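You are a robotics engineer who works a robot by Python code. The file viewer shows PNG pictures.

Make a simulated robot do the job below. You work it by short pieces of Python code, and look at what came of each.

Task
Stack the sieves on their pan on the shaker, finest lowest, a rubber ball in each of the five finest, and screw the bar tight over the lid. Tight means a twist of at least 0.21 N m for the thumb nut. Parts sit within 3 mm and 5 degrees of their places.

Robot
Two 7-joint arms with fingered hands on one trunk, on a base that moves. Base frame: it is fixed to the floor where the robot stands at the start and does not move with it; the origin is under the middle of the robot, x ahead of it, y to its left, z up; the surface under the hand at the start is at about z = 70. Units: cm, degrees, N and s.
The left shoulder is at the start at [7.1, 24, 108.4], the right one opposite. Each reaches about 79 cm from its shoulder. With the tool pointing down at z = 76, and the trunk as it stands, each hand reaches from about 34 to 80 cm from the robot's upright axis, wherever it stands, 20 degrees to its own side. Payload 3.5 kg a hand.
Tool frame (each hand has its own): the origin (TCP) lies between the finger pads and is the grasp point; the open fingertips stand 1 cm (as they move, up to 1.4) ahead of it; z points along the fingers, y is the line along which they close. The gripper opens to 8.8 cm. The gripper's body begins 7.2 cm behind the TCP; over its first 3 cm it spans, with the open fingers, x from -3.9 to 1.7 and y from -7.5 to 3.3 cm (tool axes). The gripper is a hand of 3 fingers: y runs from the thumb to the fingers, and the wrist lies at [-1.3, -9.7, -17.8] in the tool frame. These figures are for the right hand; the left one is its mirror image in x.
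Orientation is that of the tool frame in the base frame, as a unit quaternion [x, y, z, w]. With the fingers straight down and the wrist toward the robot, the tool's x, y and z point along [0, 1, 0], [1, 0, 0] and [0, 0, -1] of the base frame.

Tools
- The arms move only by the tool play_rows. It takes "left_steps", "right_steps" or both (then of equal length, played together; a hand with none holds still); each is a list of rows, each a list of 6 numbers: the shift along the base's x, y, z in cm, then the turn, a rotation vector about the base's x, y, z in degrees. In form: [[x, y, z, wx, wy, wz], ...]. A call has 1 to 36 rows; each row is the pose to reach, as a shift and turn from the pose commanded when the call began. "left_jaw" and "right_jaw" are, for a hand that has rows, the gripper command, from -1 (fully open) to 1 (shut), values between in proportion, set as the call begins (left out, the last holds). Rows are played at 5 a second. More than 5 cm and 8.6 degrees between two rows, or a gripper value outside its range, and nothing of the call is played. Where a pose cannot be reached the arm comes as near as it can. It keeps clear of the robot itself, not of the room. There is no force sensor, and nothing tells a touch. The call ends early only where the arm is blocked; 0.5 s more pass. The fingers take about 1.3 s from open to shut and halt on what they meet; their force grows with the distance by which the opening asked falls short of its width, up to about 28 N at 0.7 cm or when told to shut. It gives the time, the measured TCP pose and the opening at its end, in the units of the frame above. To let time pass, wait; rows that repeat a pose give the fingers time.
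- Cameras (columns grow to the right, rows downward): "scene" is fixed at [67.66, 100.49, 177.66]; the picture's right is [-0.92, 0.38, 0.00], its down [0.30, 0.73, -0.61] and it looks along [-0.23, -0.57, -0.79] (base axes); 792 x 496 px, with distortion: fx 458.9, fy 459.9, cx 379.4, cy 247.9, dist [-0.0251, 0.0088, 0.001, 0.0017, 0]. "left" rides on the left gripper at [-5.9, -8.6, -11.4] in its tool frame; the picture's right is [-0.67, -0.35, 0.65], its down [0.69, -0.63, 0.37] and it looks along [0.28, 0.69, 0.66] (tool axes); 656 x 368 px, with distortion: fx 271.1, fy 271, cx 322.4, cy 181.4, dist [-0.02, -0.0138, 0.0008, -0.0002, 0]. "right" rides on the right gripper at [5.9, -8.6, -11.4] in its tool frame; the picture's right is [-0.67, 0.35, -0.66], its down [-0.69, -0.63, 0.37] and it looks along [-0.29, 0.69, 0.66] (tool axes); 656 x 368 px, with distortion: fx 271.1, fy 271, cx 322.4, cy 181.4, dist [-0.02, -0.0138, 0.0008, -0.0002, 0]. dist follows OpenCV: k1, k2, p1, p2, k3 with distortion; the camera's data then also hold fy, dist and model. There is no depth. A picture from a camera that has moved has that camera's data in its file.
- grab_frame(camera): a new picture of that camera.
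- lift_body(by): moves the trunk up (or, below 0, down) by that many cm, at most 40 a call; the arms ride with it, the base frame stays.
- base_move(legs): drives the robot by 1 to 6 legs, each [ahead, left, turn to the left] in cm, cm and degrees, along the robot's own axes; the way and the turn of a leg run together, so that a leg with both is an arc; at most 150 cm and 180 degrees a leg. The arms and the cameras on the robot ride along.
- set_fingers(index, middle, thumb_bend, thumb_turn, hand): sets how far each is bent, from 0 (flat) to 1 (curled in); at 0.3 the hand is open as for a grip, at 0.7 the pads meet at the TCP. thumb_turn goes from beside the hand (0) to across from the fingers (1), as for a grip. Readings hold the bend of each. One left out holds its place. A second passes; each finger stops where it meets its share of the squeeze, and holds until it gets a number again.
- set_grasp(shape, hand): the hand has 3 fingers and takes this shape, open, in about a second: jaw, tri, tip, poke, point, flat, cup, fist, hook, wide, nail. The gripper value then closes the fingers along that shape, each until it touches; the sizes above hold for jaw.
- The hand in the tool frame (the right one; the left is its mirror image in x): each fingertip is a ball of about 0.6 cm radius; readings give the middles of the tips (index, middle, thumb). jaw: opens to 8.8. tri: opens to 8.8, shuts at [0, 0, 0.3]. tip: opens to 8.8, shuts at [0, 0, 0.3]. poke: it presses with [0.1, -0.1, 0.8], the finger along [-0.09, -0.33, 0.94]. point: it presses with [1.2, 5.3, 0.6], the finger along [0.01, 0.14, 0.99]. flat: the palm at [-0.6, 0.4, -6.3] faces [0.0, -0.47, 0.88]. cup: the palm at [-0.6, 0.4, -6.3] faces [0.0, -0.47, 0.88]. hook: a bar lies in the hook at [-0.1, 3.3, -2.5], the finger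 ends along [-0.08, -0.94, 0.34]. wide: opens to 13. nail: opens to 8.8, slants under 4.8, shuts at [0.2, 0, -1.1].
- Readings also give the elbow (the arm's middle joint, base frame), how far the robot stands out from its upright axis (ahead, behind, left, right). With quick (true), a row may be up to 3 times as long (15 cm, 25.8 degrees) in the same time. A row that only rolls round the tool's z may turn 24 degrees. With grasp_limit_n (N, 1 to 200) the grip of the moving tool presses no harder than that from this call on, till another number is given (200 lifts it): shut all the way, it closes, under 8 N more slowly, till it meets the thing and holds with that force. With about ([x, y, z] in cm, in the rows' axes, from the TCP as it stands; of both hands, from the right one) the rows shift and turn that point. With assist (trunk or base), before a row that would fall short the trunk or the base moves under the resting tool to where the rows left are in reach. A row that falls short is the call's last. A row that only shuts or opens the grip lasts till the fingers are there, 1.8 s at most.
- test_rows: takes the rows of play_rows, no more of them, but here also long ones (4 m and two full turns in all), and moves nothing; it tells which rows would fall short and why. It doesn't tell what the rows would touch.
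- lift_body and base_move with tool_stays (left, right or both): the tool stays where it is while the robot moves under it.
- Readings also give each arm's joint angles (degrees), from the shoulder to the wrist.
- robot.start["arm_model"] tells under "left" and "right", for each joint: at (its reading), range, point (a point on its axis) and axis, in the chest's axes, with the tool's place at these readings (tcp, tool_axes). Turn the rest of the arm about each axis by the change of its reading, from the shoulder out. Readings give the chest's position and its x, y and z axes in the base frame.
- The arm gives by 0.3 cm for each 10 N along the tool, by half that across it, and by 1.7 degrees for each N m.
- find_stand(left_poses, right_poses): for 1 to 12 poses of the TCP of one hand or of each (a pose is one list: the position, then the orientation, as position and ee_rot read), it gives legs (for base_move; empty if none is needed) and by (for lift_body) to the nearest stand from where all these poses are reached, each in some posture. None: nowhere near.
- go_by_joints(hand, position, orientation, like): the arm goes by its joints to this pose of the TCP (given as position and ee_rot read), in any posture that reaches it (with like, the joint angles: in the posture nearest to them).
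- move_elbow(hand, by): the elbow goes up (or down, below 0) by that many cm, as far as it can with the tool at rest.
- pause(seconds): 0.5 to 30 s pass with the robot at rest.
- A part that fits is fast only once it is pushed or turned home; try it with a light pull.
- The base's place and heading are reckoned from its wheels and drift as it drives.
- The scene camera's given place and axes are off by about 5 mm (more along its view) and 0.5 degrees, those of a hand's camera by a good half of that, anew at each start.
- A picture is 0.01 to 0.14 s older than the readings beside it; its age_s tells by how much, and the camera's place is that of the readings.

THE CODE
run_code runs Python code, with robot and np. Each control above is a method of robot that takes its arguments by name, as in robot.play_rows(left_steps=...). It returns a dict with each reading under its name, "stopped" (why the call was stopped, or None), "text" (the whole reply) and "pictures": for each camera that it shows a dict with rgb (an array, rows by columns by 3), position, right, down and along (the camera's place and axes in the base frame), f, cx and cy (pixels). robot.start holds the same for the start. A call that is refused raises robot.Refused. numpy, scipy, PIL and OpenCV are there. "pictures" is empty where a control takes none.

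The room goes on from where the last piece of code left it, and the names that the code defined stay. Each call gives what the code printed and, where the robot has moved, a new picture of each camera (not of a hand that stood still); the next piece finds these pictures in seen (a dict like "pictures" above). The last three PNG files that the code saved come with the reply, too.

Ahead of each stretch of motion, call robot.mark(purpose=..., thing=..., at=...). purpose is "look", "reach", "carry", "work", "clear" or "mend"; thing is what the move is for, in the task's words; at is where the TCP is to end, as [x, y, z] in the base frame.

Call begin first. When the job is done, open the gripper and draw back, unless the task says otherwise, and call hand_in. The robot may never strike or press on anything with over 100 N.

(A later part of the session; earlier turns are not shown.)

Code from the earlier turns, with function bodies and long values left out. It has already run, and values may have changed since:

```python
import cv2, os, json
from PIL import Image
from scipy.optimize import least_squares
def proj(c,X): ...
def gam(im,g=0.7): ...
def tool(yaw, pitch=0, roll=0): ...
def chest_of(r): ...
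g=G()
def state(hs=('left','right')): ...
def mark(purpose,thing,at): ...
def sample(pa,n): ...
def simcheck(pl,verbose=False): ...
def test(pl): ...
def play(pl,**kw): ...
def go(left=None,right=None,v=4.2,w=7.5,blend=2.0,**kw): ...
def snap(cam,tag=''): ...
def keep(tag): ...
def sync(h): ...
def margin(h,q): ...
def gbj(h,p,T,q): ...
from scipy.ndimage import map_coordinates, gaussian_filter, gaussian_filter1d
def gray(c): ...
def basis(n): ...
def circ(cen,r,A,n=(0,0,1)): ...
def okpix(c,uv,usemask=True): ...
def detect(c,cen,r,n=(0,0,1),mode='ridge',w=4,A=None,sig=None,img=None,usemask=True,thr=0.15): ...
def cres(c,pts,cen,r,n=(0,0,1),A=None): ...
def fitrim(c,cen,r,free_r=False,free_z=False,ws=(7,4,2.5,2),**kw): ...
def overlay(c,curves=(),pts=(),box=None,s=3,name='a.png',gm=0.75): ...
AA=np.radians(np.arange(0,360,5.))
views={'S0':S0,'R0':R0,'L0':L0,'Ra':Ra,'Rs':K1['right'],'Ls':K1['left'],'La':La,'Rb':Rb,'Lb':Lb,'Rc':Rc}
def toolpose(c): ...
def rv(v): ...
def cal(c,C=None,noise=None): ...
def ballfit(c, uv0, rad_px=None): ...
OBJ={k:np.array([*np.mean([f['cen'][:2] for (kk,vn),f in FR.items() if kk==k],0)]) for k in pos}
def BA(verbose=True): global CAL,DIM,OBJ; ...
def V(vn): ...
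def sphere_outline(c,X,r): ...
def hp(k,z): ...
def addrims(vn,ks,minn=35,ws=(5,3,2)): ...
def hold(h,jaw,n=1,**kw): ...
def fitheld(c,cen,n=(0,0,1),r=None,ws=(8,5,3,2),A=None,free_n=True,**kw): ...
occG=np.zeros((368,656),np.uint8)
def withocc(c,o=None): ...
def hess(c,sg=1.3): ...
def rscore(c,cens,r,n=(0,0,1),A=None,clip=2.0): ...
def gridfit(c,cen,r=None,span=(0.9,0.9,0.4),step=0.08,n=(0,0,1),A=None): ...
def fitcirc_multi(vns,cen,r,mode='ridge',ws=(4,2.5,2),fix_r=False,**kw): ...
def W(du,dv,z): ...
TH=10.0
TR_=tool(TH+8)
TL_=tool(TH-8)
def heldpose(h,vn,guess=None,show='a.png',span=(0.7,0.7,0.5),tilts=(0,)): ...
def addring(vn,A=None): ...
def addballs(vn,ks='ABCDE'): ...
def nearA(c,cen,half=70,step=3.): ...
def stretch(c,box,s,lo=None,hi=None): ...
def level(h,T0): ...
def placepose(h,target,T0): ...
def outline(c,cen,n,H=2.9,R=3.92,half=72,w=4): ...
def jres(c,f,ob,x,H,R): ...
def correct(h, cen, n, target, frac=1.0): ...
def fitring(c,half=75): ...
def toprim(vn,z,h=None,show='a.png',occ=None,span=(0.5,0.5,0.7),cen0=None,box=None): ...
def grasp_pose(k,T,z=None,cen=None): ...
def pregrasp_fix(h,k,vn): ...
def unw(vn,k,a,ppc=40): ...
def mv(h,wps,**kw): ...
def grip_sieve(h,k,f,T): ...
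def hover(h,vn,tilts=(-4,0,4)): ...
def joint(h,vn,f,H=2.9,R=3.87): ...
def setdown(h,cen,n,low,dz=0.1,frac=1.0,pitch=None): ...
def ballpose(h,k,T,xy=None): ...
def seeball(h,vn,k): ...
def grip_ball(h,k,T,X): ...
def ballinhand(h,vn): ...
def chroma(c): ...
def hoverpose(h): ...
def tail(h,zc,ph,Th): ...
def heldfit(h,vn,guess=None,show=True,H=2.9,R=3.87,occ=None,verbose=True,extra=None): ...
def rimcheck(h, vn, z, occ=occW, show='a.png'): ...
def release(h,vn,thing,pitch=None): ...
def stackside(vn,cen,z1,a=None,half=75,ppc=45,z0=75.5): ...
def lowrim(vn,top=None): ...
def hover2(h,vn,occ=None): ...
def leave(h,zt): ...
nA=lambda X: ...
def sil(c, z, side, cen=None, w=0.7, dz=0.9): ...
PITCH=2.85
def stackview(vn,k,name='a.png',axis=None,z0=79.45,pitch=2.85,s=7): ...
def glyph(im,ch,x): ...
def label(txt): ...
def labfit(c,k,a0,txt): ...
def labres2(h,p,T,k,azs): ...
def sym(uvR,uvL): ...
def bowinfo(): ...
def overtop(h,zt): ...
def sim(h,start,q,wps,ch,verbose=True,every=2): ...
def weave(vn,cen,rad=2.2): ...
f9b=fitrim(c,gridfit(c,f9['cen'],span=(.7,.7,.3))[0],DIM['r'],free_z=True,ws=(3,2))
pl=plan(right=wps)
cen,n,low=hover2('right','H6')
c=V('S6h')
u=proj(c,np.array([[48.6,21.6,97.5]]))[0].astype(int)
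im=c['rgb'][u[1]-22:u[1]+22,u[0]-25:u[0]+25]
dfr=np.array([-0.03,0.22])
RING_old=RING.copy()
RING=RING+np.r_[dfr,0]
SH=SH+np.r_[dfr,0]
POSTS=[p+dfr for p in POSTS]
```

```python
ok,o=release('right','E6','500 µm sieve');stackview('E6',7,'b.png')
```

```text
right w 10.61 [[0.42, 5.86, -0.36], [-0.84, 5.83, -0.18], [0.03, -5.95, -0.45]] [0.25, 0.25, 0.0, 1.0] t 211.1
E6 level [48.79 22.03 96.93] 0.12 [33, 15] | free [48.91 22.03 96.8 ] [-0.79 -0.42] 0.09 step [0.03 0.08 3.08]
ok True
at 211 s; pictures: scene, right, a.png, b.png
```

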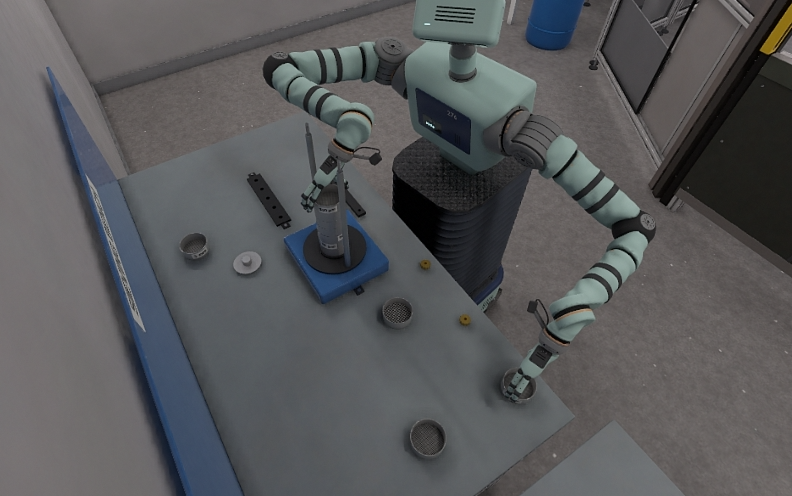

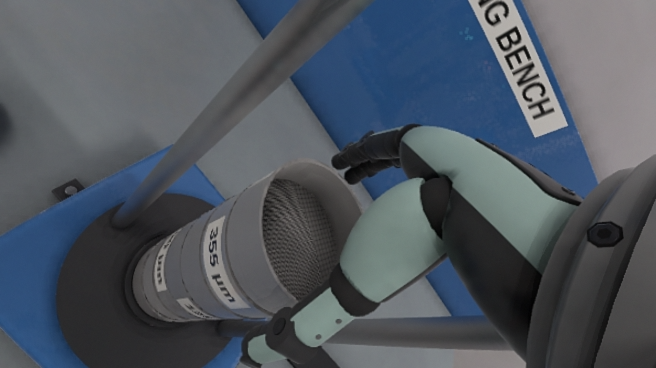

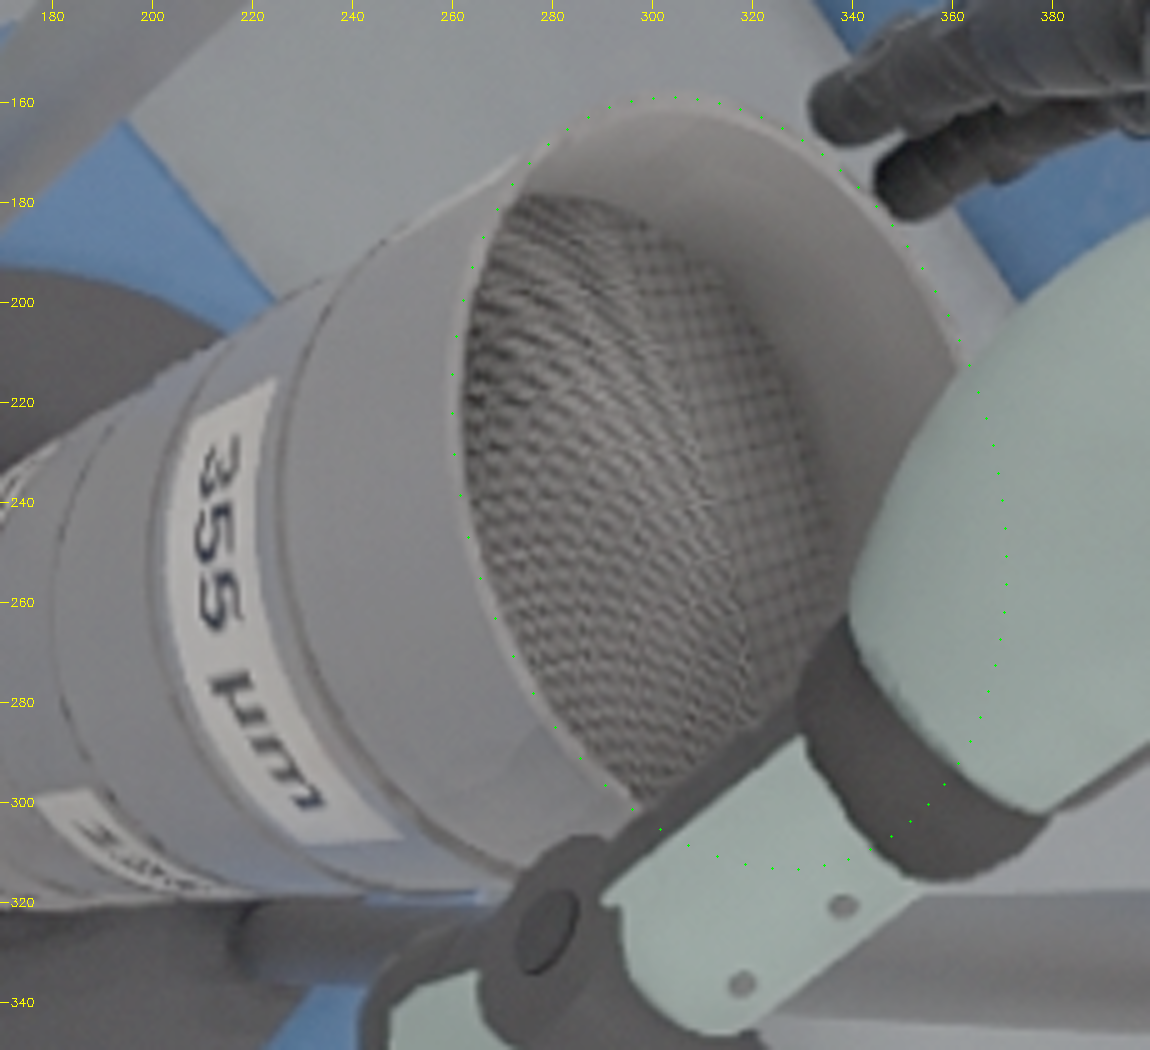

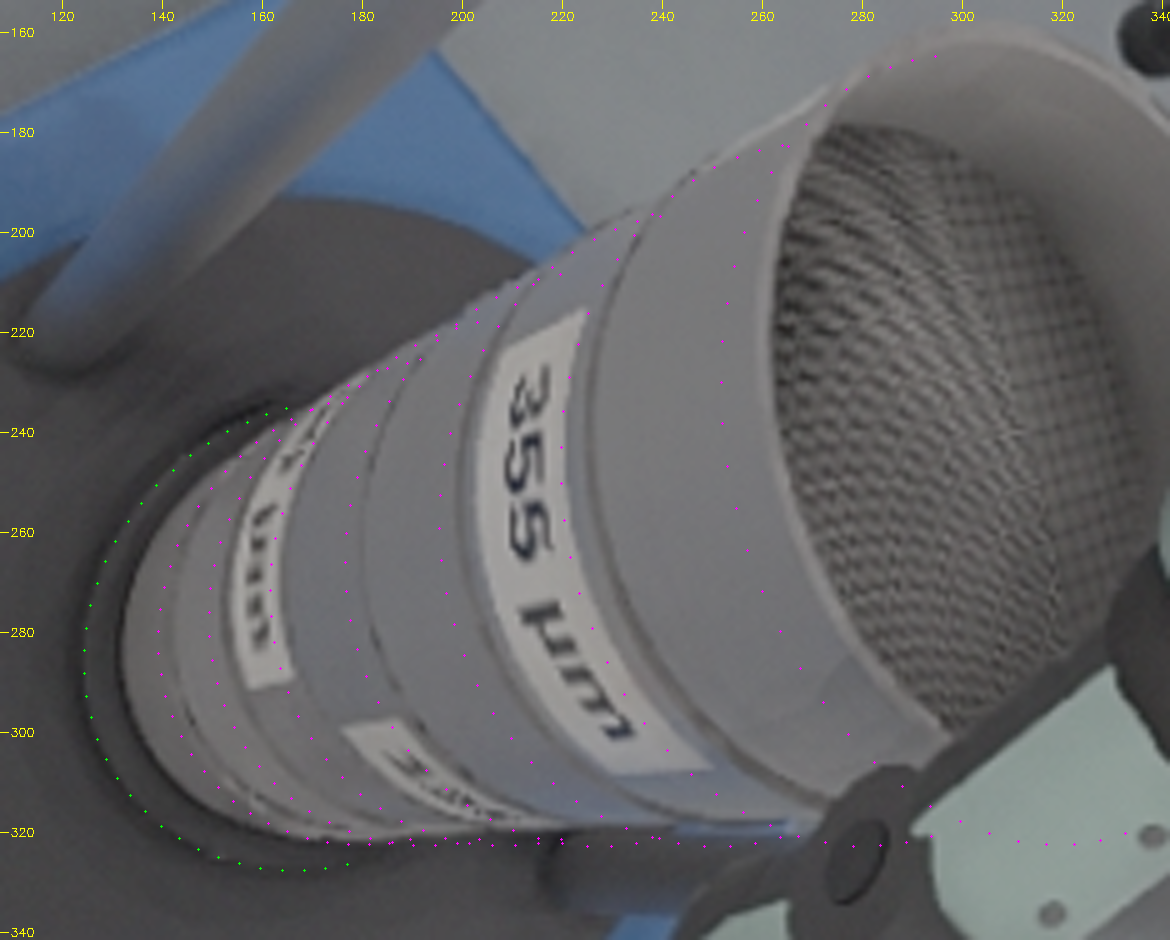

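```python
tiles=[]
for vn in ('E1','E3','E6','D6'):
    c=views[vn];print(vn,c['cam'],c['tcp'][0])
    im=c['rgb'][170:330,180:300];im=cv2.resize(gam(im,0.6),None,fx=5,fy=5,interpolation=cv2.INTER_CUBIC)[:, :600];im=np.ascontiguousarray(im);cv2.putText(im,vn,(5,25),0,0.9,(255,255,0),2);tiles.append(im)
Image.fromarray(np.hstack(tiles[:3])).save('a.png')
```

```text
E1 right [48.85 21.82 81.36]
E3 right [48.58 21.76 87.1 ]
E6 right [48.96 22.1  95.71]
D6 right [49.02 22.07 95.83]
at 211 s; pictures: a.png
```

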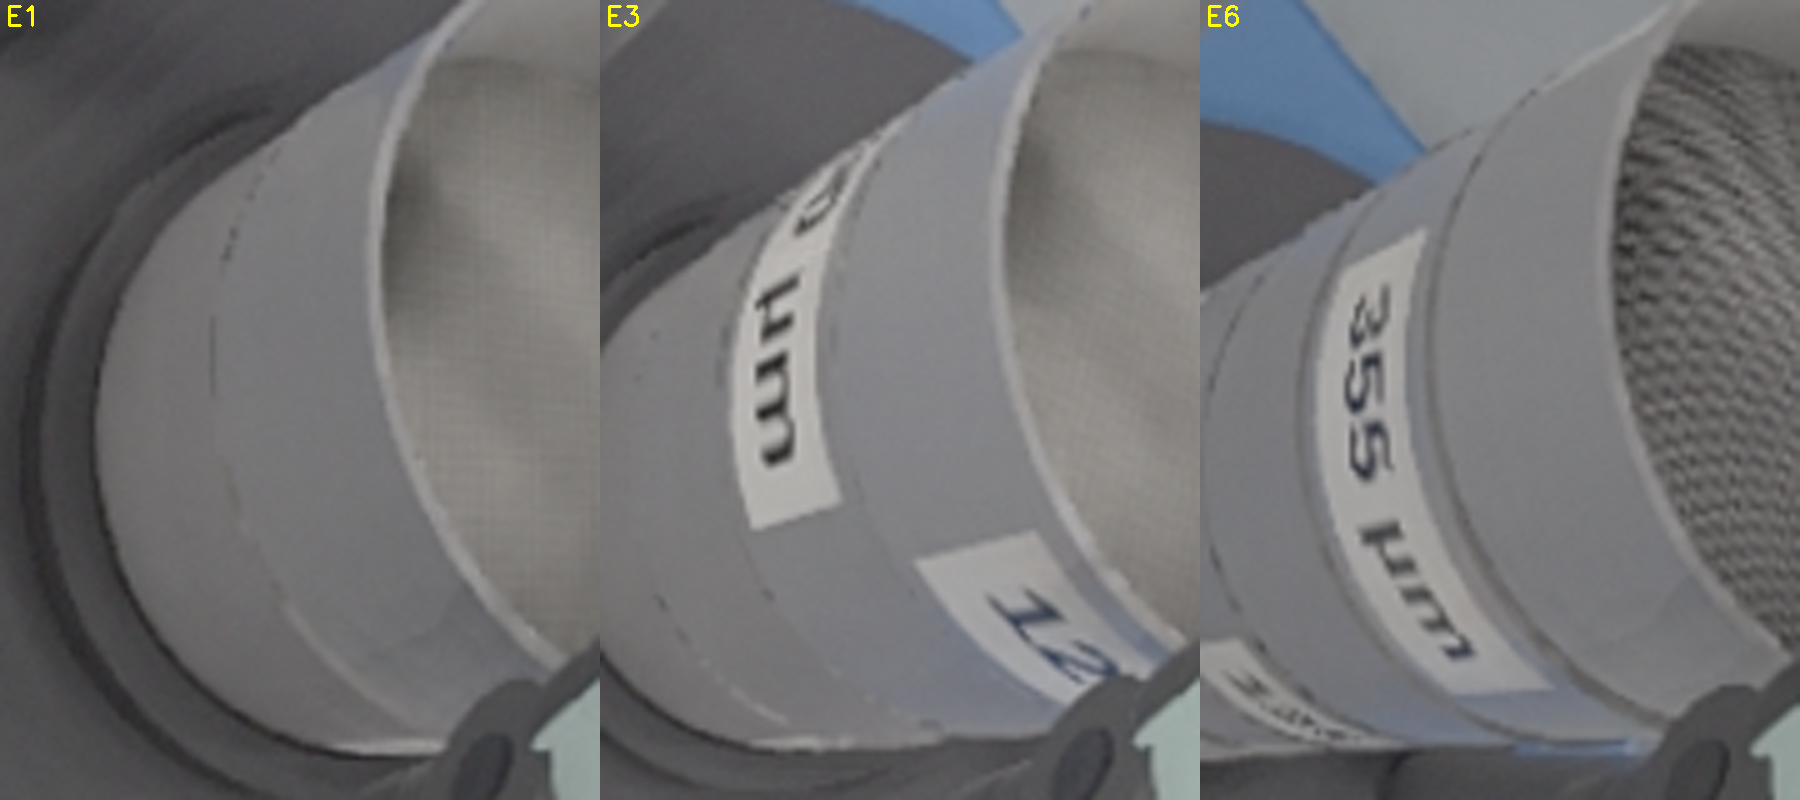

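```python
top_save=g.top.copy()
for vn,z in (('E1',82.3),('E3',88.0),('E6',96.8),('Rl',79.45),('Rk',79.45)):
    try:
        g.top=np.array([48.65,21.7,z-2.85]) if vn!='E6' else top_save
        rimcheck('right',vn,z,show=None)
    except Exception as e:print(vn,e)
for vn,z in (('E2',85.15),('E4',90.9),('E5',93.8)):
    g.top=np.array([48.65,21.7,z-2.85]);rimcheck('left',vn,z,show=None)
g.top=top_save
a=stackside('E6',np.array([48.79,22.03]),97.5,z0=86.5,ppc=60);b=stackside('E3',np.array([48.6,21.7]),88.9,z0=77.9,ppc=60)
Image.fromarray(np.hstack([a,b])).save('a.png')
```

```text
E1 level [48.6  21.72 82.32] 0.17 [36, 20] | free [48.65 21.73 82.22] [ 0.21 -1.06] 0.14 step [-0.05  0.02  2.87]
E3 level [48.46 21.74 88.2 ] 0.14 [35, 17] | free [48.48 21.75 88.13] [ 0.42 -0.84] 0.10 step [-0.19  0.04  3.05]
E6 level [48.79 22.03 96.93] 0.12 [33, 15] | free [48.91 22.03 96.8 ] [-0.79 -0.42] 0.09 step [0.03 0.08 3.08]
Rl level [48.47 21.55 79.52] 0.10 [37, 18] | free [48.5  21.55 79.47] [-0.06 -0.47] 0.12 step [-0.18 -0.15  2.92]
Rk level [48.3  21.71 79.91] 0.22 [33, 12] | free [48.4  21.7  79.93] [-1.91  1.74] 0.09 step [-0.35  0.01  3.31]
E2 level [48.7  21.79 85.05] 0.13 [34, 31] | free [48.8  21.84 84.91] [-0.81  0.26] 0.14 step [0.05 0.09 2.75]
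E4 level [48.7  21.78 90.86] 0.14 [29, 32] | free [48.88 21.85 90.61] [-1.46  0.38] 0.16 step [0.05 0.08 2.81]
E5 level [48.72 21.74 93.78] 0.14 [30, 22] | free [48.84 21.79 93.63] [-1.    0.04] 0.12 step [0.07 0.04 2.83]
at 211 s; pictures: a.png
```

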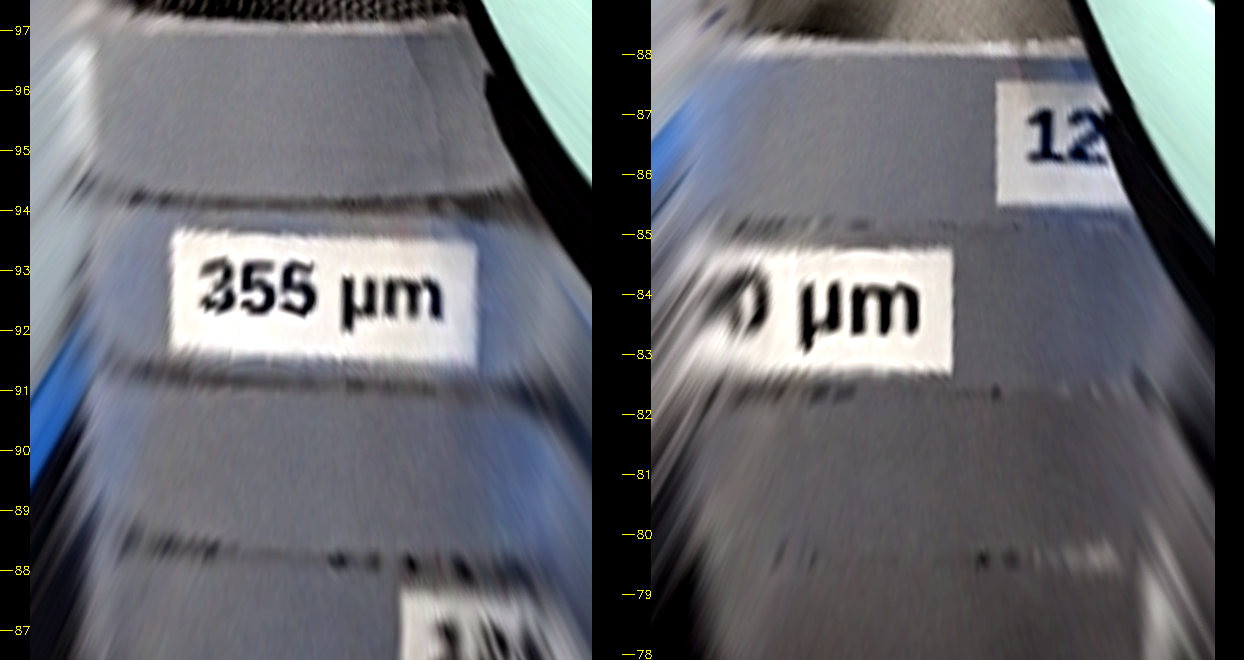

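```python
PITCH=2.9;g.top=np.array([48.79,22.03,96.88])
ch=chest_of(g.last);p0=g.cmd['right'][0]
T3=tool(12)
wR=[(np.r_[p0[:2],100.5],TR_,2.8),(W(0,0,112.5),TR_),(W(0.5,-4,116),TR_),(W(3,-10,116),TR_),(W(12,-18,108),TR_),(np.array([79.5,3.0,88.5]),T3)]
sim('right',g.cmd['right'],g.last['right_joint angles'],wR,ch)
T9=tool(28);p9=grasp_pose('S9',T9,cen=np.r_[f9b['cen'][:2],73.56]);ph,Th,zc=hoverpose('left')
wA=[(p9+[0,0,4],None,2.5),(W(-9,34,84),tool(TH-5)),(W(-9.5,16,91),tool(TH-18)),(W(-10.3,8,zc-3),tool(TH-14))]+tail('left',zc,ph,Th)
sim('left',(p9,T9),g.last['left_joint angles'],wA,ch)
wB=[(p9+[0,0,4],None,2.5),(W(-6,36,86),tool(TH-5)),(W(0,22,102),TL_)]+overtop('left',0)+[(ph,Th,3)]
sim('left',(p9,T9),g.last['left_joint angles'],wB,ch)
```

```text
[49.  22.1 96.4] [ 101.   48.  -71.  122.  101. -120.  136.] [ 50.  -8. 114.] [ 1.5 95.2] 0.0
[ 49.   22.1 101.8] [ 106.   51.  -67.  120.  109. -119.  133.] [ 49.  -9. 117.] [  2.  100.5] 0.0
[ 48.7  21.8 110. ] [ 116.   54.  -64.  114.  122. -122.  130.] [ 48. -10. 122.] [  4.5 107.6] 0.0
[ 50.3  17.4 115.5] [ 119.   62.  -60.  112.  130. -125.  122.] [ 46. -14. 124.] [  3.1 108.1] 0.0
[ 55.1  11.5 114.5] [ 109.   71.  -53.  112.  126. -123.  110.] [ 46. -19. 121.] [  3.  107.2] 0.0
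[ 60.8   7.9 110.1] [  94.   75.  -46.  109.  114. -114.   95.] [ 46. -22. 116.] [  6.  105.9] 0.0
[ 66.4   5.6 104.5] [  82.   73.  -43.  103.  101. -104.   83.] [ 46. -23. 112.] [  5.8 103.2] 0.0
[71.7  4.6 98. ] [ 74.  68. -43.  94.  89. -94.  73.] [ 47. -22. 108.] [10.  96.7] 0.0
[77.   3.5 91.6] [ 71.  61. -43.  79.  80. -83.  63.] [ 47. -20. 105.] [15.2 90.3] 0.0
[79.5  3.  88.5] [ 70.  57. -44.  70.  76. -77.  57.] [ 48. -18. 104.] [17.6 87.2] 0.0
rows 19 clr 1.5 err 0.0 margin 22
[21.4 75.6 73.1] [-10.  60.  14.  99.  73. -56.  22.] [-13.  59.  95.] [44.2 71.8] 0.0
[22.2 74.1 76.8] [-12.  64.  17. 105.  76. -60.  27.] [-13.  60.  97.] [42.9 75.5] 0.0
[25.7 67.9 79.2] [ -9.  67.  14. 115.  74. -65.  35.] [-12.  60.  97.] [37.1 77.9] 0.0
[29.5 61.3 81.4] [ -0.  69.   6. 124.  74. -72.  45.] [-9. 62. 98.] [31.  80.1] 0.0
[33.2 54.4 83.8] [ 14.  69.  -6. 130.  75. -80.  54.] [-4. 63. 98.] [24.4 82.5] 0.0
[34.8 47.2 86.6] [ 29.  67. -17. 137.  79. -91.  66.] [ 2. 64. 97.] [16.6 85.3] 0.0
[35.9 39.8 89.5] [  46.   61.  -29.  141.   84. -104.   80.] [ 9. 63. 98.] [ 9.2 88.2] 0.0
[36.6 33.1 93.8] [  66.   53.  -40.  142.   95. -117.  101.] [ 18.  61. 101.] [ 3.8 92.5] 0.0
[37.3 27.3 99.2] [  89.   46.  -50.  138.  108. -125.  123.] [ 25.  57. 109.] [ 2.7 97.9] 0.0
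[ 41.3  22.1 101.8] [ 100.   36.  -56.  125.  110. -127.  130.] [ 29.  51. 113.] [  4.3 100.5] 0.0
[ 47.4  21.7 101.5] [  95.   29.  -52.  111.  101. -126.  117.] [ 30.  49. 109.] [  2.9 100.2] 0.0
[ 49.1  22.  101.1] [  94.   28.  -51.  108.   98. -125.  113.] [ 31.  48. 108.] [ 2.  99.8] 0.0
rows 23 clr 2.0 err 0.0 margin 2
[21.4 75.6 73.2] [-10.  61.  14.  99.  73. -56.  22.] [-13.  59.  95.] [44.2 71.9] 0.0
[22.5 74.1 77.1] [-12.  65.  17. 105.  76. -60.  27.] [-13.  60.  97.] [42.7 75.8] 0.0
[27.  68.4 80.1] [ -6.  68.  12. 114.  76. -66.  36.] [-11.  61.  98.] [36.7 78.8] 0.0
[31.8 62.2 83.1] [  6.  71.   3. 120.  78. -73.  44.] [-7. 63. 99.] [30.2 81.8] 0.0
[36.4 56.2 86.6] [ 24.  71. -10. 124.  82. -82.  52.] [-1. 64. 99.] [23.8 85.3] 0.0
[39.7 51.2 92.4] [ 44.  70. -19. 125.  90. -94.  65.] [  6.  65. 101.] [18.3 91.1] 0.0
[42.9 46.3 98.4] [  64.   66.  -28.  123.   99. -105.   77.] [ 13.  64. 105.] [12.9 97.1] 0.0
[ 45.4  42.2 104.9] [  81.   60.  -35.  116.  108. -114.   85.] [ 18.  62. 109.] [  9.  103.4] 0.0
[ 47.1  38.7 112.4] [  97.   56.  -40.  107.  117. -121.   90.] [ 22.  59. 115.] [  8.3 105.8] 0.0
[ 47.4  33.  117.4] [ 110.   49.  -46.  100.  123. -125.   98.] [ 25.  55. 120.] [  5.4 107.1] 0.0
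[ 48.   25.1 117.8] [ 118.   39.  -51.   95.  123. -124.  105.] [ 27.  49. 123.] [  5.8 107.8] 0.0
[ 48.7  21.9 112.7] [ 114.   34.  -54.   99.  115. -121.  109.] [ 29.  48. 120.] [  6.2 107.2] 0.0
[ 48.9  22.  106.9] [ 107.   33.  -56.  104.  107. -118.  111.] [ 30.  49. 116.] [  3.4 105.6] 0.0
[ 49.1  22.  101.7] [ 100.   32.  -58.  108.   99. -116.  111.] [ 30.  49. 112.] [  2.  100.4] 0.0
[ 49.1  22.  101.1] [  99.   32.  -58.  108.   98. -116.  111.] [ 30.  49. 112.] [ 2.  99.8] 0.0
rows 28 clr 2.0 err 0.0 margin 19
at 211 s; pictures: none, as the robot has not moved
```

```python
mark('clear','500 µm sieve',wR[-1][0])
mv('right',wR);views['Rw5']=snap('right','Rw5');views['S6']=snap('scene','S6')
views['L_S9c']=snap('left','L_S9c');OBJ['S9']=f9b['cen'][:2].copy();f9=pregrasp_fix('left','S9','L_S9c');state()
```

```text
right rows 19 post clr 1.5@0 zmin 87.2 err 0.0 margin 22 q [ 70.  57. -44.  70.  76. -77.  57.] elb [ 48. -18. 104.]
S9 seen [21.05 75.39 73.54] 66 0.29 expected [21.15 75.43 73.6 ]
left [21.32 75.28 77.15] w 10.44 q [-14.  64.  20. 104.  77. -60.  26.] elb [-14.  59.  97.]  err [0.03 0.01 0.06] [-0.1   0.06  0.09]
right [79.54  2.93 88.61] w 10.6 q [ 70.  58. -44.  71.  76. -78.  57.] elb [ 48. -18. 104.]  err [ 0.04 -0.07  0.11] [-0.32 -0.03  0.34]
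t 215.9 chest [6.03, 11.74, 109.11] base [2.42, 9.93, 20.6]
at 216 s; pictures: scene, right
```

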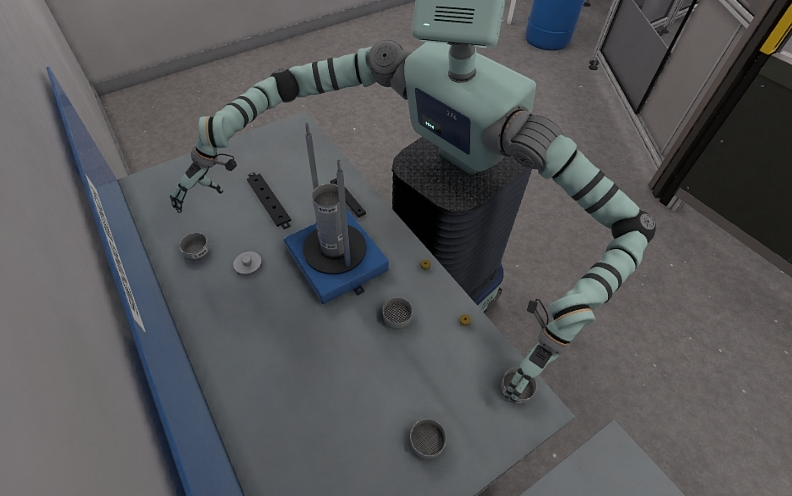

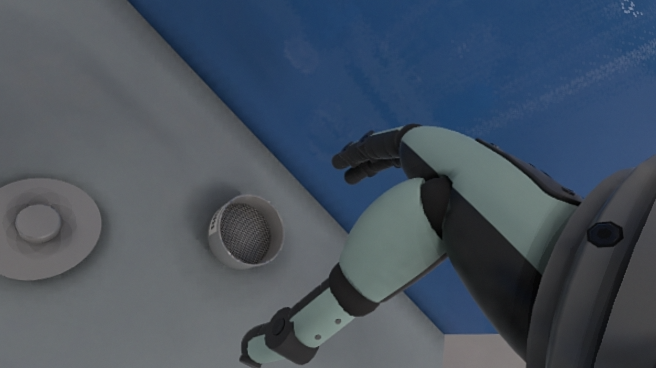

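```python
def sideplane(c,cen,z0,z1,half=11,ppc=30):
    d=c['position'][:2]-cen[:2];d/=np.linalg.norm(d);e=np.array([d[1],-d[0]])   # e: to the picture's left (+x)
    s=np.arange(half,-half,-1/ppc);z=np.arange(z1,z0,-1/ppc);S_,Z_=np.meshgrid(s,z)
    X=np.stack([cen[0]+S_*e[0],cen[1]+S_*e[1],Z_],-1);uv=proj(c,X.reshape(-1,3)).reshape(*S_.shape,2).astype(np.float32)
    return cv2.remap(c['rgb'].astype(np.float32),uv[...,0],uv[...,1],cv2.INTER_CUBIC),s,z,e
c=V('S6');im,s,z,e=sideplane(c,RING_old,72,112,half=9,ppc=28);print(e)
v=np.ascontiguousarray(np.clip((im-20)*1.8,0,255).astype(np.uint8))
for sv in (3.96,-3.96):
    x=int(round((9-sv)*28))
    for y in range(0,v.shape[0],10):cv2.circle(v,(x,y),1,(0,255,0),-1)
for zz in range(73,112,2):cv2.putText(v,str(zz),(2,int((112-zz)*28)),0,0.4,(255,255,0),1)
Image.fromarray(v).save('a.png')
def edge(im,s,z,za,zb,s0,w=0.6):
    m=(z>za)&(z<zb);pr=im[m].mean(0);gr=np.linalg.norm(gaussian_filter1d(pr,3,axis=0,order=1),axis=1);k=np.abs(s-s0)<w
    i=np.argmax(gr*k);return s[i],gr[i]*28
for zz in np.arange(77,97,1.45):print('%.1f'%zz,np.round(edge(im,s,z,zz-0.7,zz+0.7,3.96),2),np.round(edge(im,s,z,zz-0.7,zz+0.7,-2.25,0.6),2),np.round(edge(im,s,z,zz-0.7,zz+0.7,-4.0,0.6),2))
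```

```text
[ 0.97 -0.24]
77.0 [  3.89 125.03] [-2.39 80.03] [ -4.11 225.4 ]
78.5 [  3.93 138.69] [ -2.43 134.97] [ -4.14 165.08]
79.9 [  4.07 128.83] [ -1.68 121.88] [ -4.04 160.54]
81.4 [  4.21 171.35] [-2.39 93.55] [ -4.04 226.6 ]
82.8 [  4.14 166.03] [-2.46 55.77] [ -4.11 187.  ]
84.3 [  4.18 151.49] [-2.43 52.31] [-4.07 95.75]
85.7 [ 4.18 75.51] [-2.43 43.68] [-4.04 62.89]
87.2 [  4.14 131.65] [-2.46 39.76] [-4.07 58.7 ]
88.6 [  3.96 142.67] [-2.43 51.33] [-4.   60.02]
90.1 [  4.04 127.51] [-1.71 65.84] [-4.   46.63]
91.5 [  4.11 117.1 ] [ -1.75 247.12] [-4.04 54.3 ]
93.0 [  4.07 131.99] [-2.5  50.89] [ -4.14 164.23]
94.4 [  4.11 127.27] [ -2.46 129.89] [ -4.07 136.62]
95.9 [  3.93 167.54] [ -2.46 148.88] [ -4.07 145.1 ]
at 216 s; pictures: a.png
```

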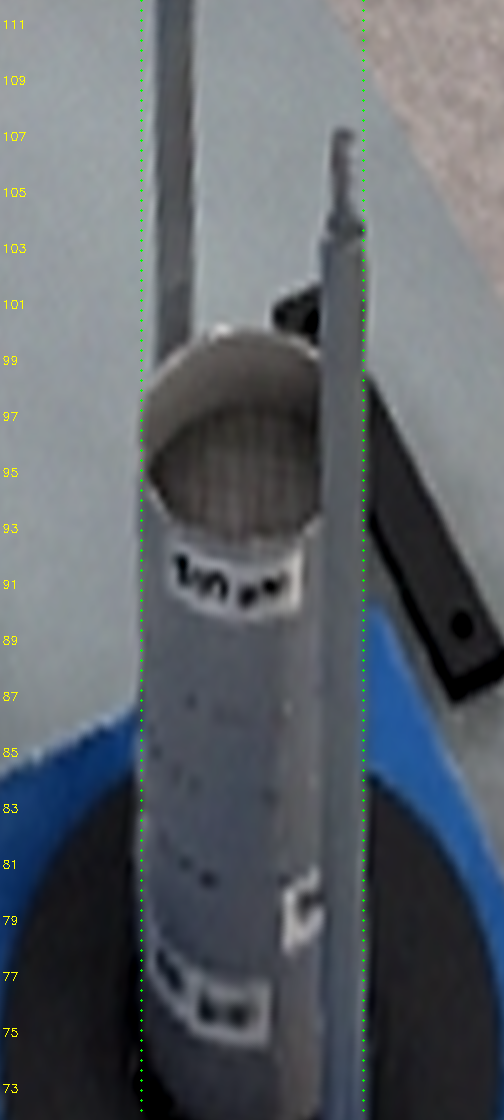

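```python
p9=grasp_pose('S9',T9,cen=np.r_[0.5*(f9['cen'][:2]+f9b['cen'][:2]),73.56]);mark('reach','710 µm sieve',p9)
go(left=[(p9,T9)],v=2.0,blend=1.5);r=hold('left',1,grasp_limit_n=10);state(['left'])
assert 7.0<r['left_width']<8.5
ph,Th,zc=hoverpose('left');mark('carry','710 µm sieve',ph-[0,0,2.2])
wB=[(p9+[0,0,4],None,2.5),(W(-6,36,86),tool(TH-5)),(W(0,22,102),TL_)]+overtop('left',0)+[(ph,Th,3)]
mv('left',wB);state(['left'])
cen,n,low=hover2('left','H7')
```

```text
left w 8.07 [[-0.41, 4.75, 0.34], [0.89, 4.17, 0.35], [0.07, -5.48, -0.11]] [0.32, 0.38, 0.01, 0.97] t 218.7
left [21.5  75.45 72.64] w 8.07 q [-11.  60.  14.  99.  73. -56.  22.] elb [-13.  58.  95.]  err [ 0.14 -0.1   0.03] [-0.1   0.06  0.09]
t 218.7 chest [6.04, 11.73, 109.11] base [2.42, 9.93, 20.6]
left rows 28 post clr 2.0@27 zmin 71.9 err 0.0 margin 18 q [ 100.   33.  -58.  108.   99. -115.  112.] elb [ 30.  49. 112.]
left [ 48.9   21.78 101.03] w 8.11 q [ 100.   32.  -59.  109.   99. -116.  113.] elb [ 30.  49. 112.]  err [-0.19 -0.26 -0.05] [0.   0.   0.27]
t 224.8 chest [6.12, 11.54, 109.4] base [2.42, 9.93, 20.6]
heldfit H7 tool [ 0.03 -0.2  -0.82] [3.26 0.2 ] world [ 48.79  21.89 101.85] [0.1  3.28] foot [48.78 21.7  98.46] n [27, 31, 34] med 0.28 [61, 61, 60, 60, 60, 60, 60]
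tips [[-0.43, 4.23, 0.38], [0.88, 3.99, 0.43], [0.06, -4.81, 0.21]] gy -0.24
H7 below [48.83 22.14 96.88] shift [0.04 0.11] 30 32
at 225 s; pictures: scene, left, a.png
```

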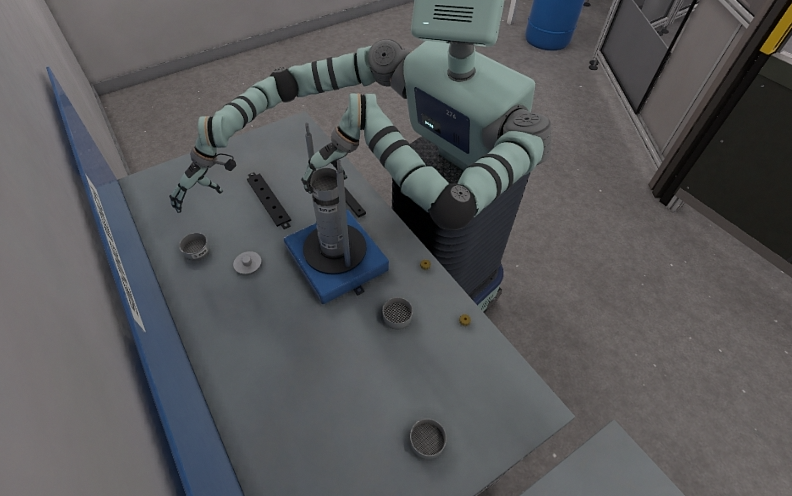

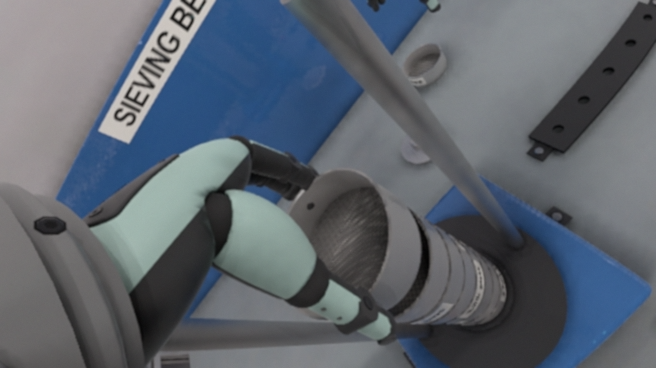

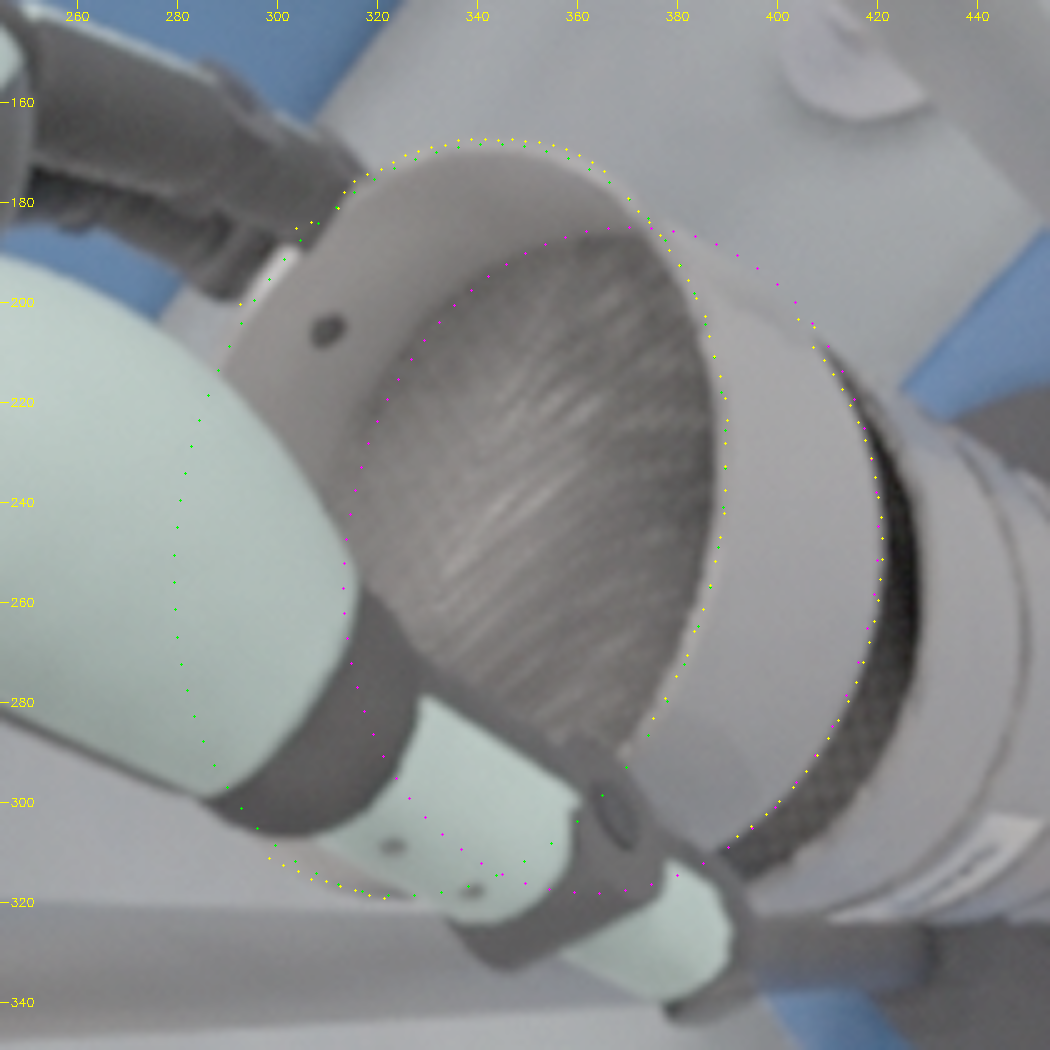

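```python
c=withocc(V('H7'));print(fitring(c))
for zt in (96.68,96.88):lowrim('H7',np.array([48.8,22.1,zt]))
stackview('H7',7,'a.png',z0=79.35,pitch=2.9,s=9)
Image.fromarray(stackside('H7',RING,97.5,z0=76,ppc=45)).save('b.png')
```

```text
(array([48.75, 21.97, 76.39]), array([4.5 , 3.66]), 24, 1, np.float64(0.09243689311690702))
H7 below [48.89 22.19 96.68] shift [0.09 0.09] 30 31
H7 below [48.83 22.14 96.88] shift [0.03 0.04] 30 32
at 225 s; pictures: a.png, b.png
```

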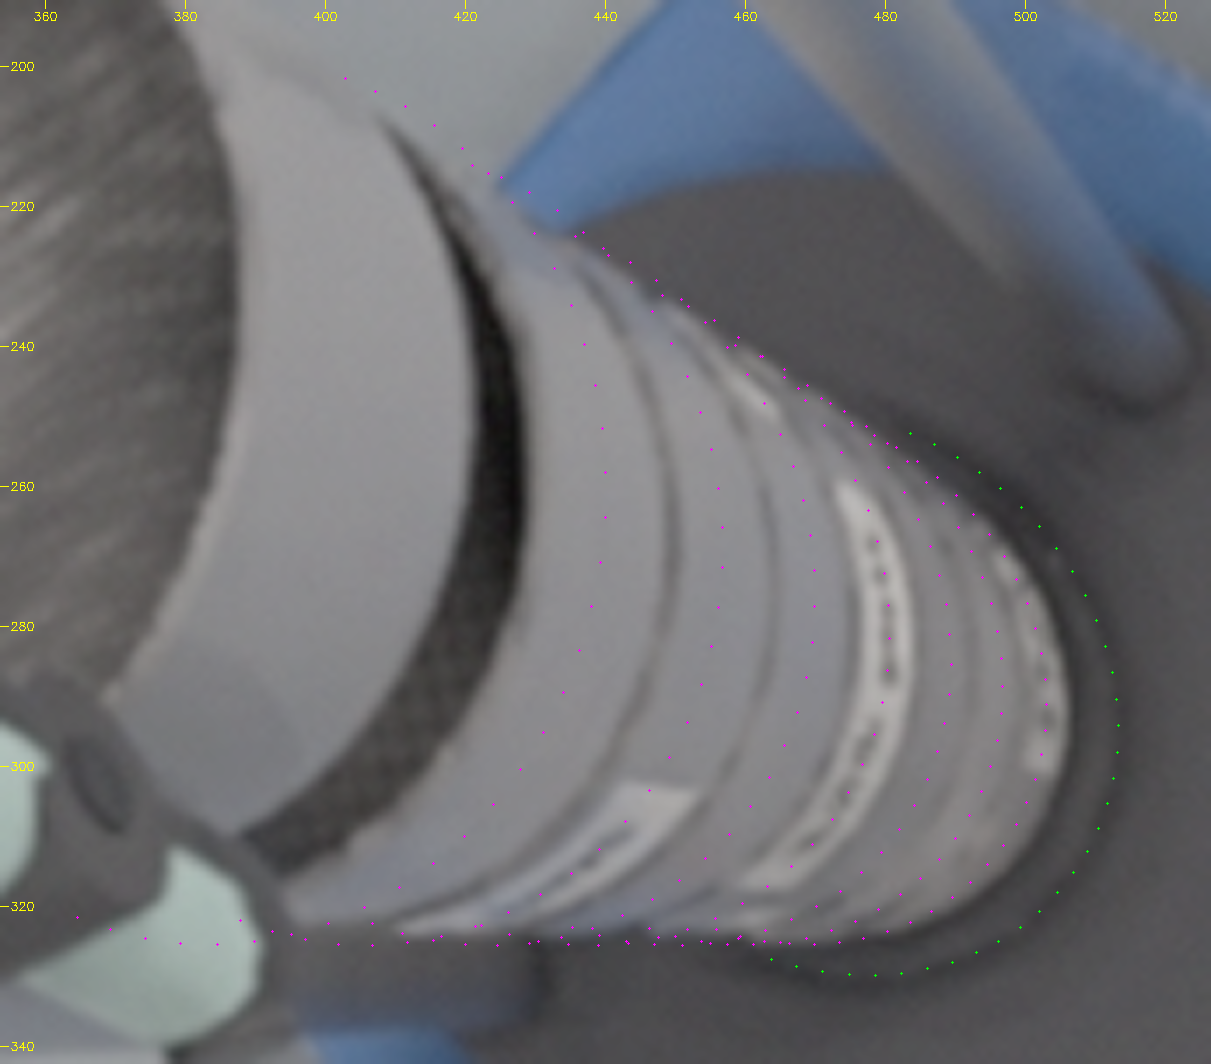

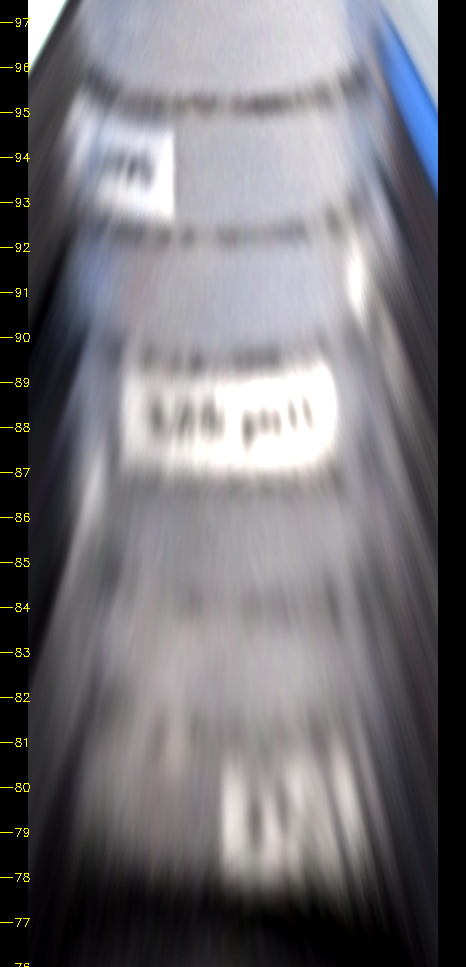

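```python
g.top=np.array([48.87,22.17,96.72])
tgt=np.r_[48.85,22.15,g.top[2]+PITCH+0.05];p,T=correct('left',cen,n,tgt)
go(left=[(p+[0,0,1.2],T,0.6),(p,T,0.5),(p+[-0.18,-0.18,-0.03],T,0.15)],w=2.5,blend=1);state(['left'])
views['D7']=snap('left','D7');o=rimcheck('left','D7',g.top[2]+PITCH,occ=occG);print(fitring(withocc(V('D7'))))
stackview('D7',8,'b.png',axis=np.array([48.75,21.97]),z0=79.35,pitch=2.9,s=7)
```

```text
left [49.09 21.9  99.24] w 8.11 q [ 100.   31.  -62.  109.   96. -117.  114.] elb [ 30.  49. 112.]  err [ 0.12 -0.26  0.36] [ 0.22 -0.91  0.33]
t 226.5 chest [5.91, 11.53, 109.31] base [2.42, 9.93, 20.6]
D7 level [ 48.76  21.92 100.21] 0.25 [32, 22] | free [ 48.76  21.92 100.22] [-0.81  0.53] 0.33 step [-0.11 -0.25  3.49]
(array([48.68, 21.85, 76.39]), array([4.48, 3.8 ]), 50, 0, np.float64(0.07791121440640965))
at 226 s; pictures: scene, left, a.png, b.png
```

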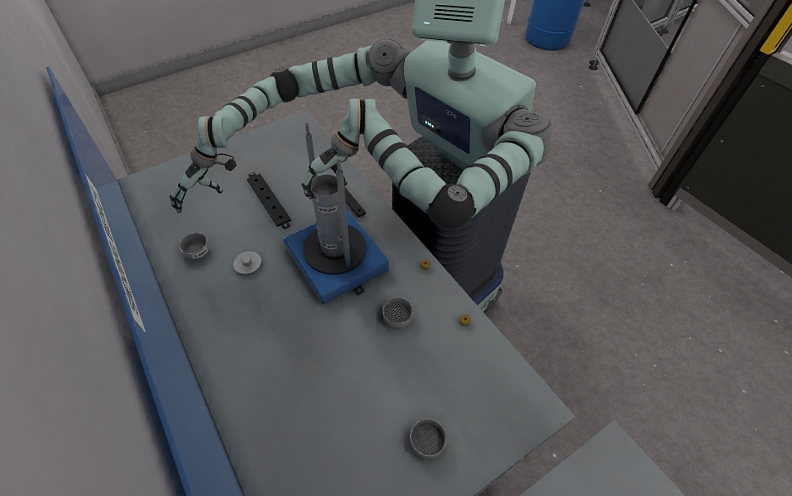

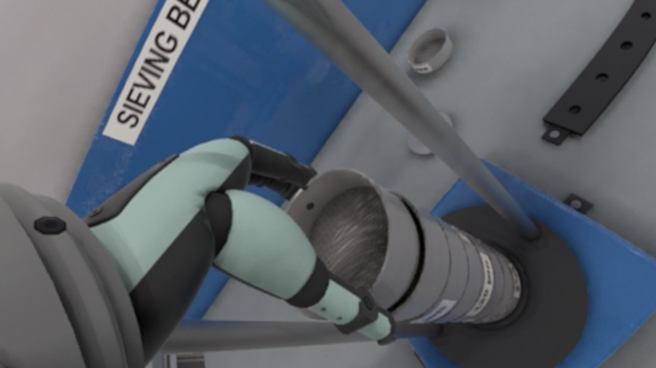

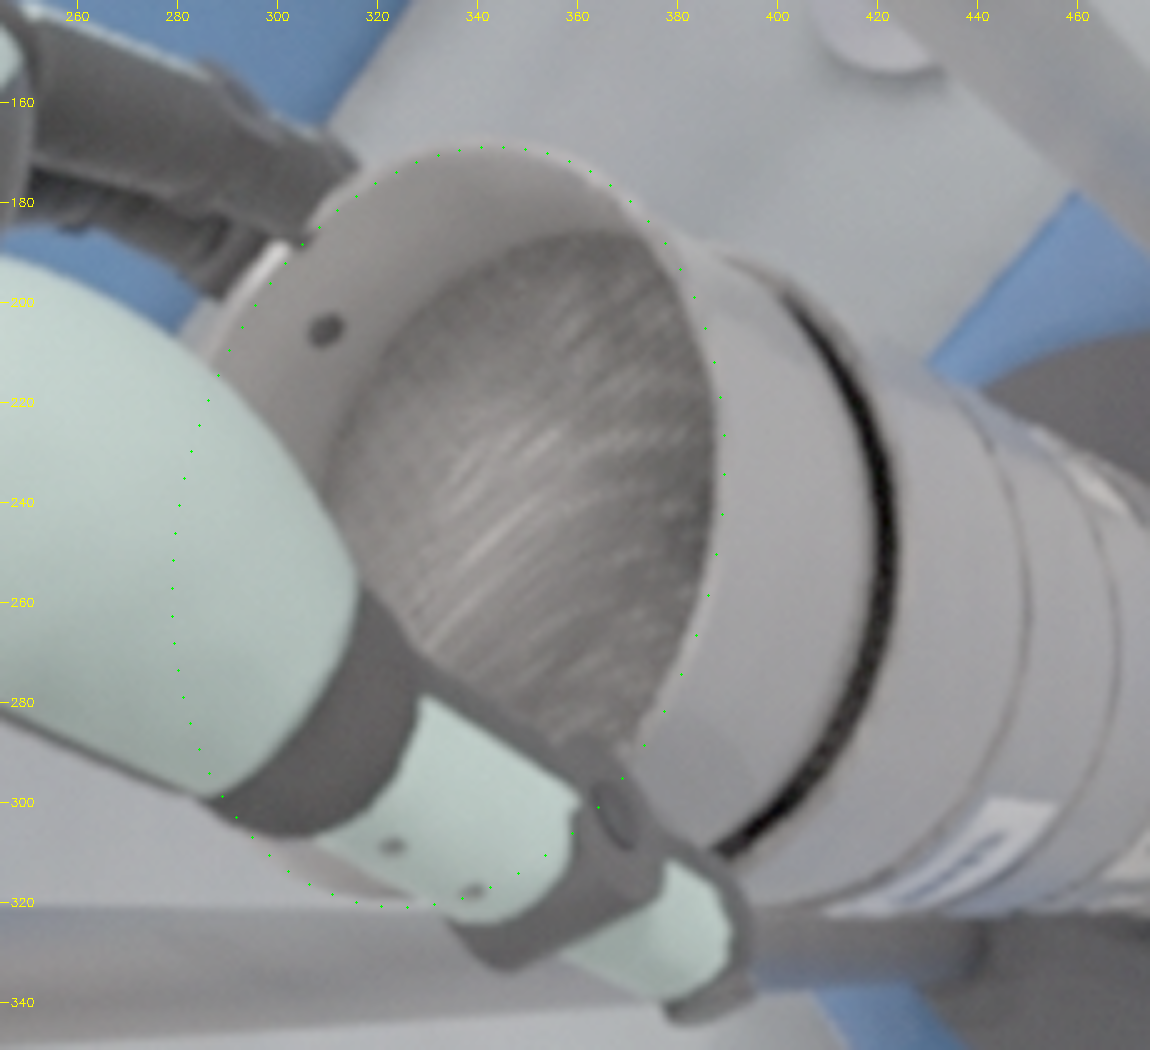

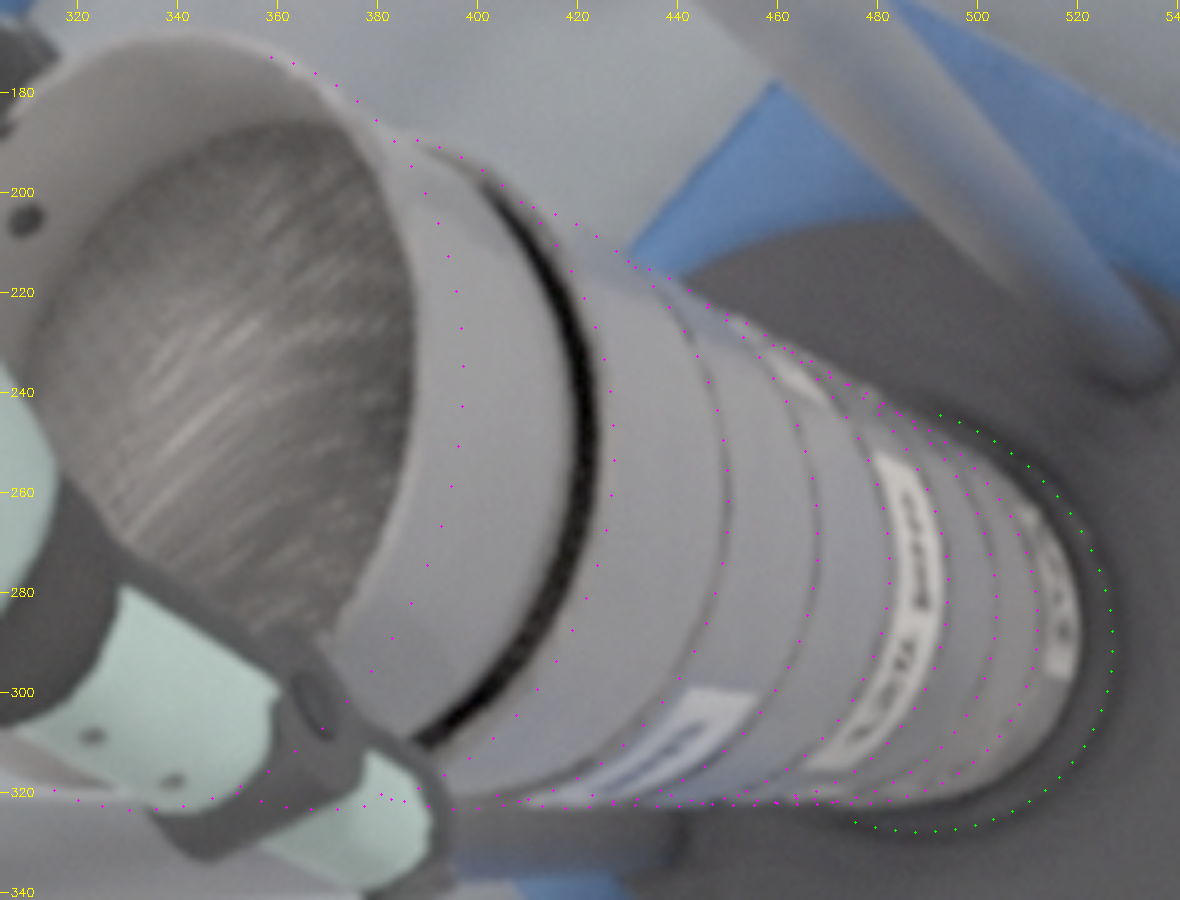

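```python
tips=np.array(g.last['left_fingertips']);print(tips)
cenD,nD=heldfit('left','D7',guess=[0,-0.2,-0.9])
for zt in (96.6,96.72,96.9):lowrim('D7',np.array([48.7,21.95,zt]))
c=withocc(V('D7'))
# lower rim, free in z: inner edge (up) over a wide arc
low=np.array([48.7,21.95,96.72])
for w in (4,2.5,2):
    pts,A_=detect(c,low,3.81,mode='up',w=w,A=nearA(c,low,75,2.),sig=0.8,thr=2.0)
    s=least_squares(lambda x:cres(c,pts,low+x,3.81,A=A_),[0,0,0],loss='cauchy',f_scale=0.3);low=low+s.x
print(low,len(pts),np.median(np.abs(s.fun)))
overlay(c,[circ(low,3.81,AA),circ(cenD-2.9*nD,3.87,AA,nD)],[pts],(350,170,460,330),8,'b.png',gm=0.55);
```

```text
[[-0.43  4.23  0.38]
 [ 0.95  4.14  0.45]
 [ 0.06 -4.81  0.21]]
heldfit D7 tool [ 0.06 -0.2  -0.92] [ 1.58 -1.  ] world [ 48.88  21.97 100.2 ] [-2.08 -1.91] foot [49.   22.08 96.8 ] n [28, 32, 26] med 0.24 [62, 62, 62, 62, 62, 62, 54]
D7 below [48.89 21.96 96.6 ] shift [0.19 0.01] 33 33
D7 below [48.84 21.92 96.72] shift [ 0.14 -0.03] 30 33
D7 below [48.77 21.87 96.9 ] shift [ 0.07 -0.08] 27 32
[48.99 22.03 96.33] 53 0.11130260858410487
at 226 s; pictures: a.png, b.png
```

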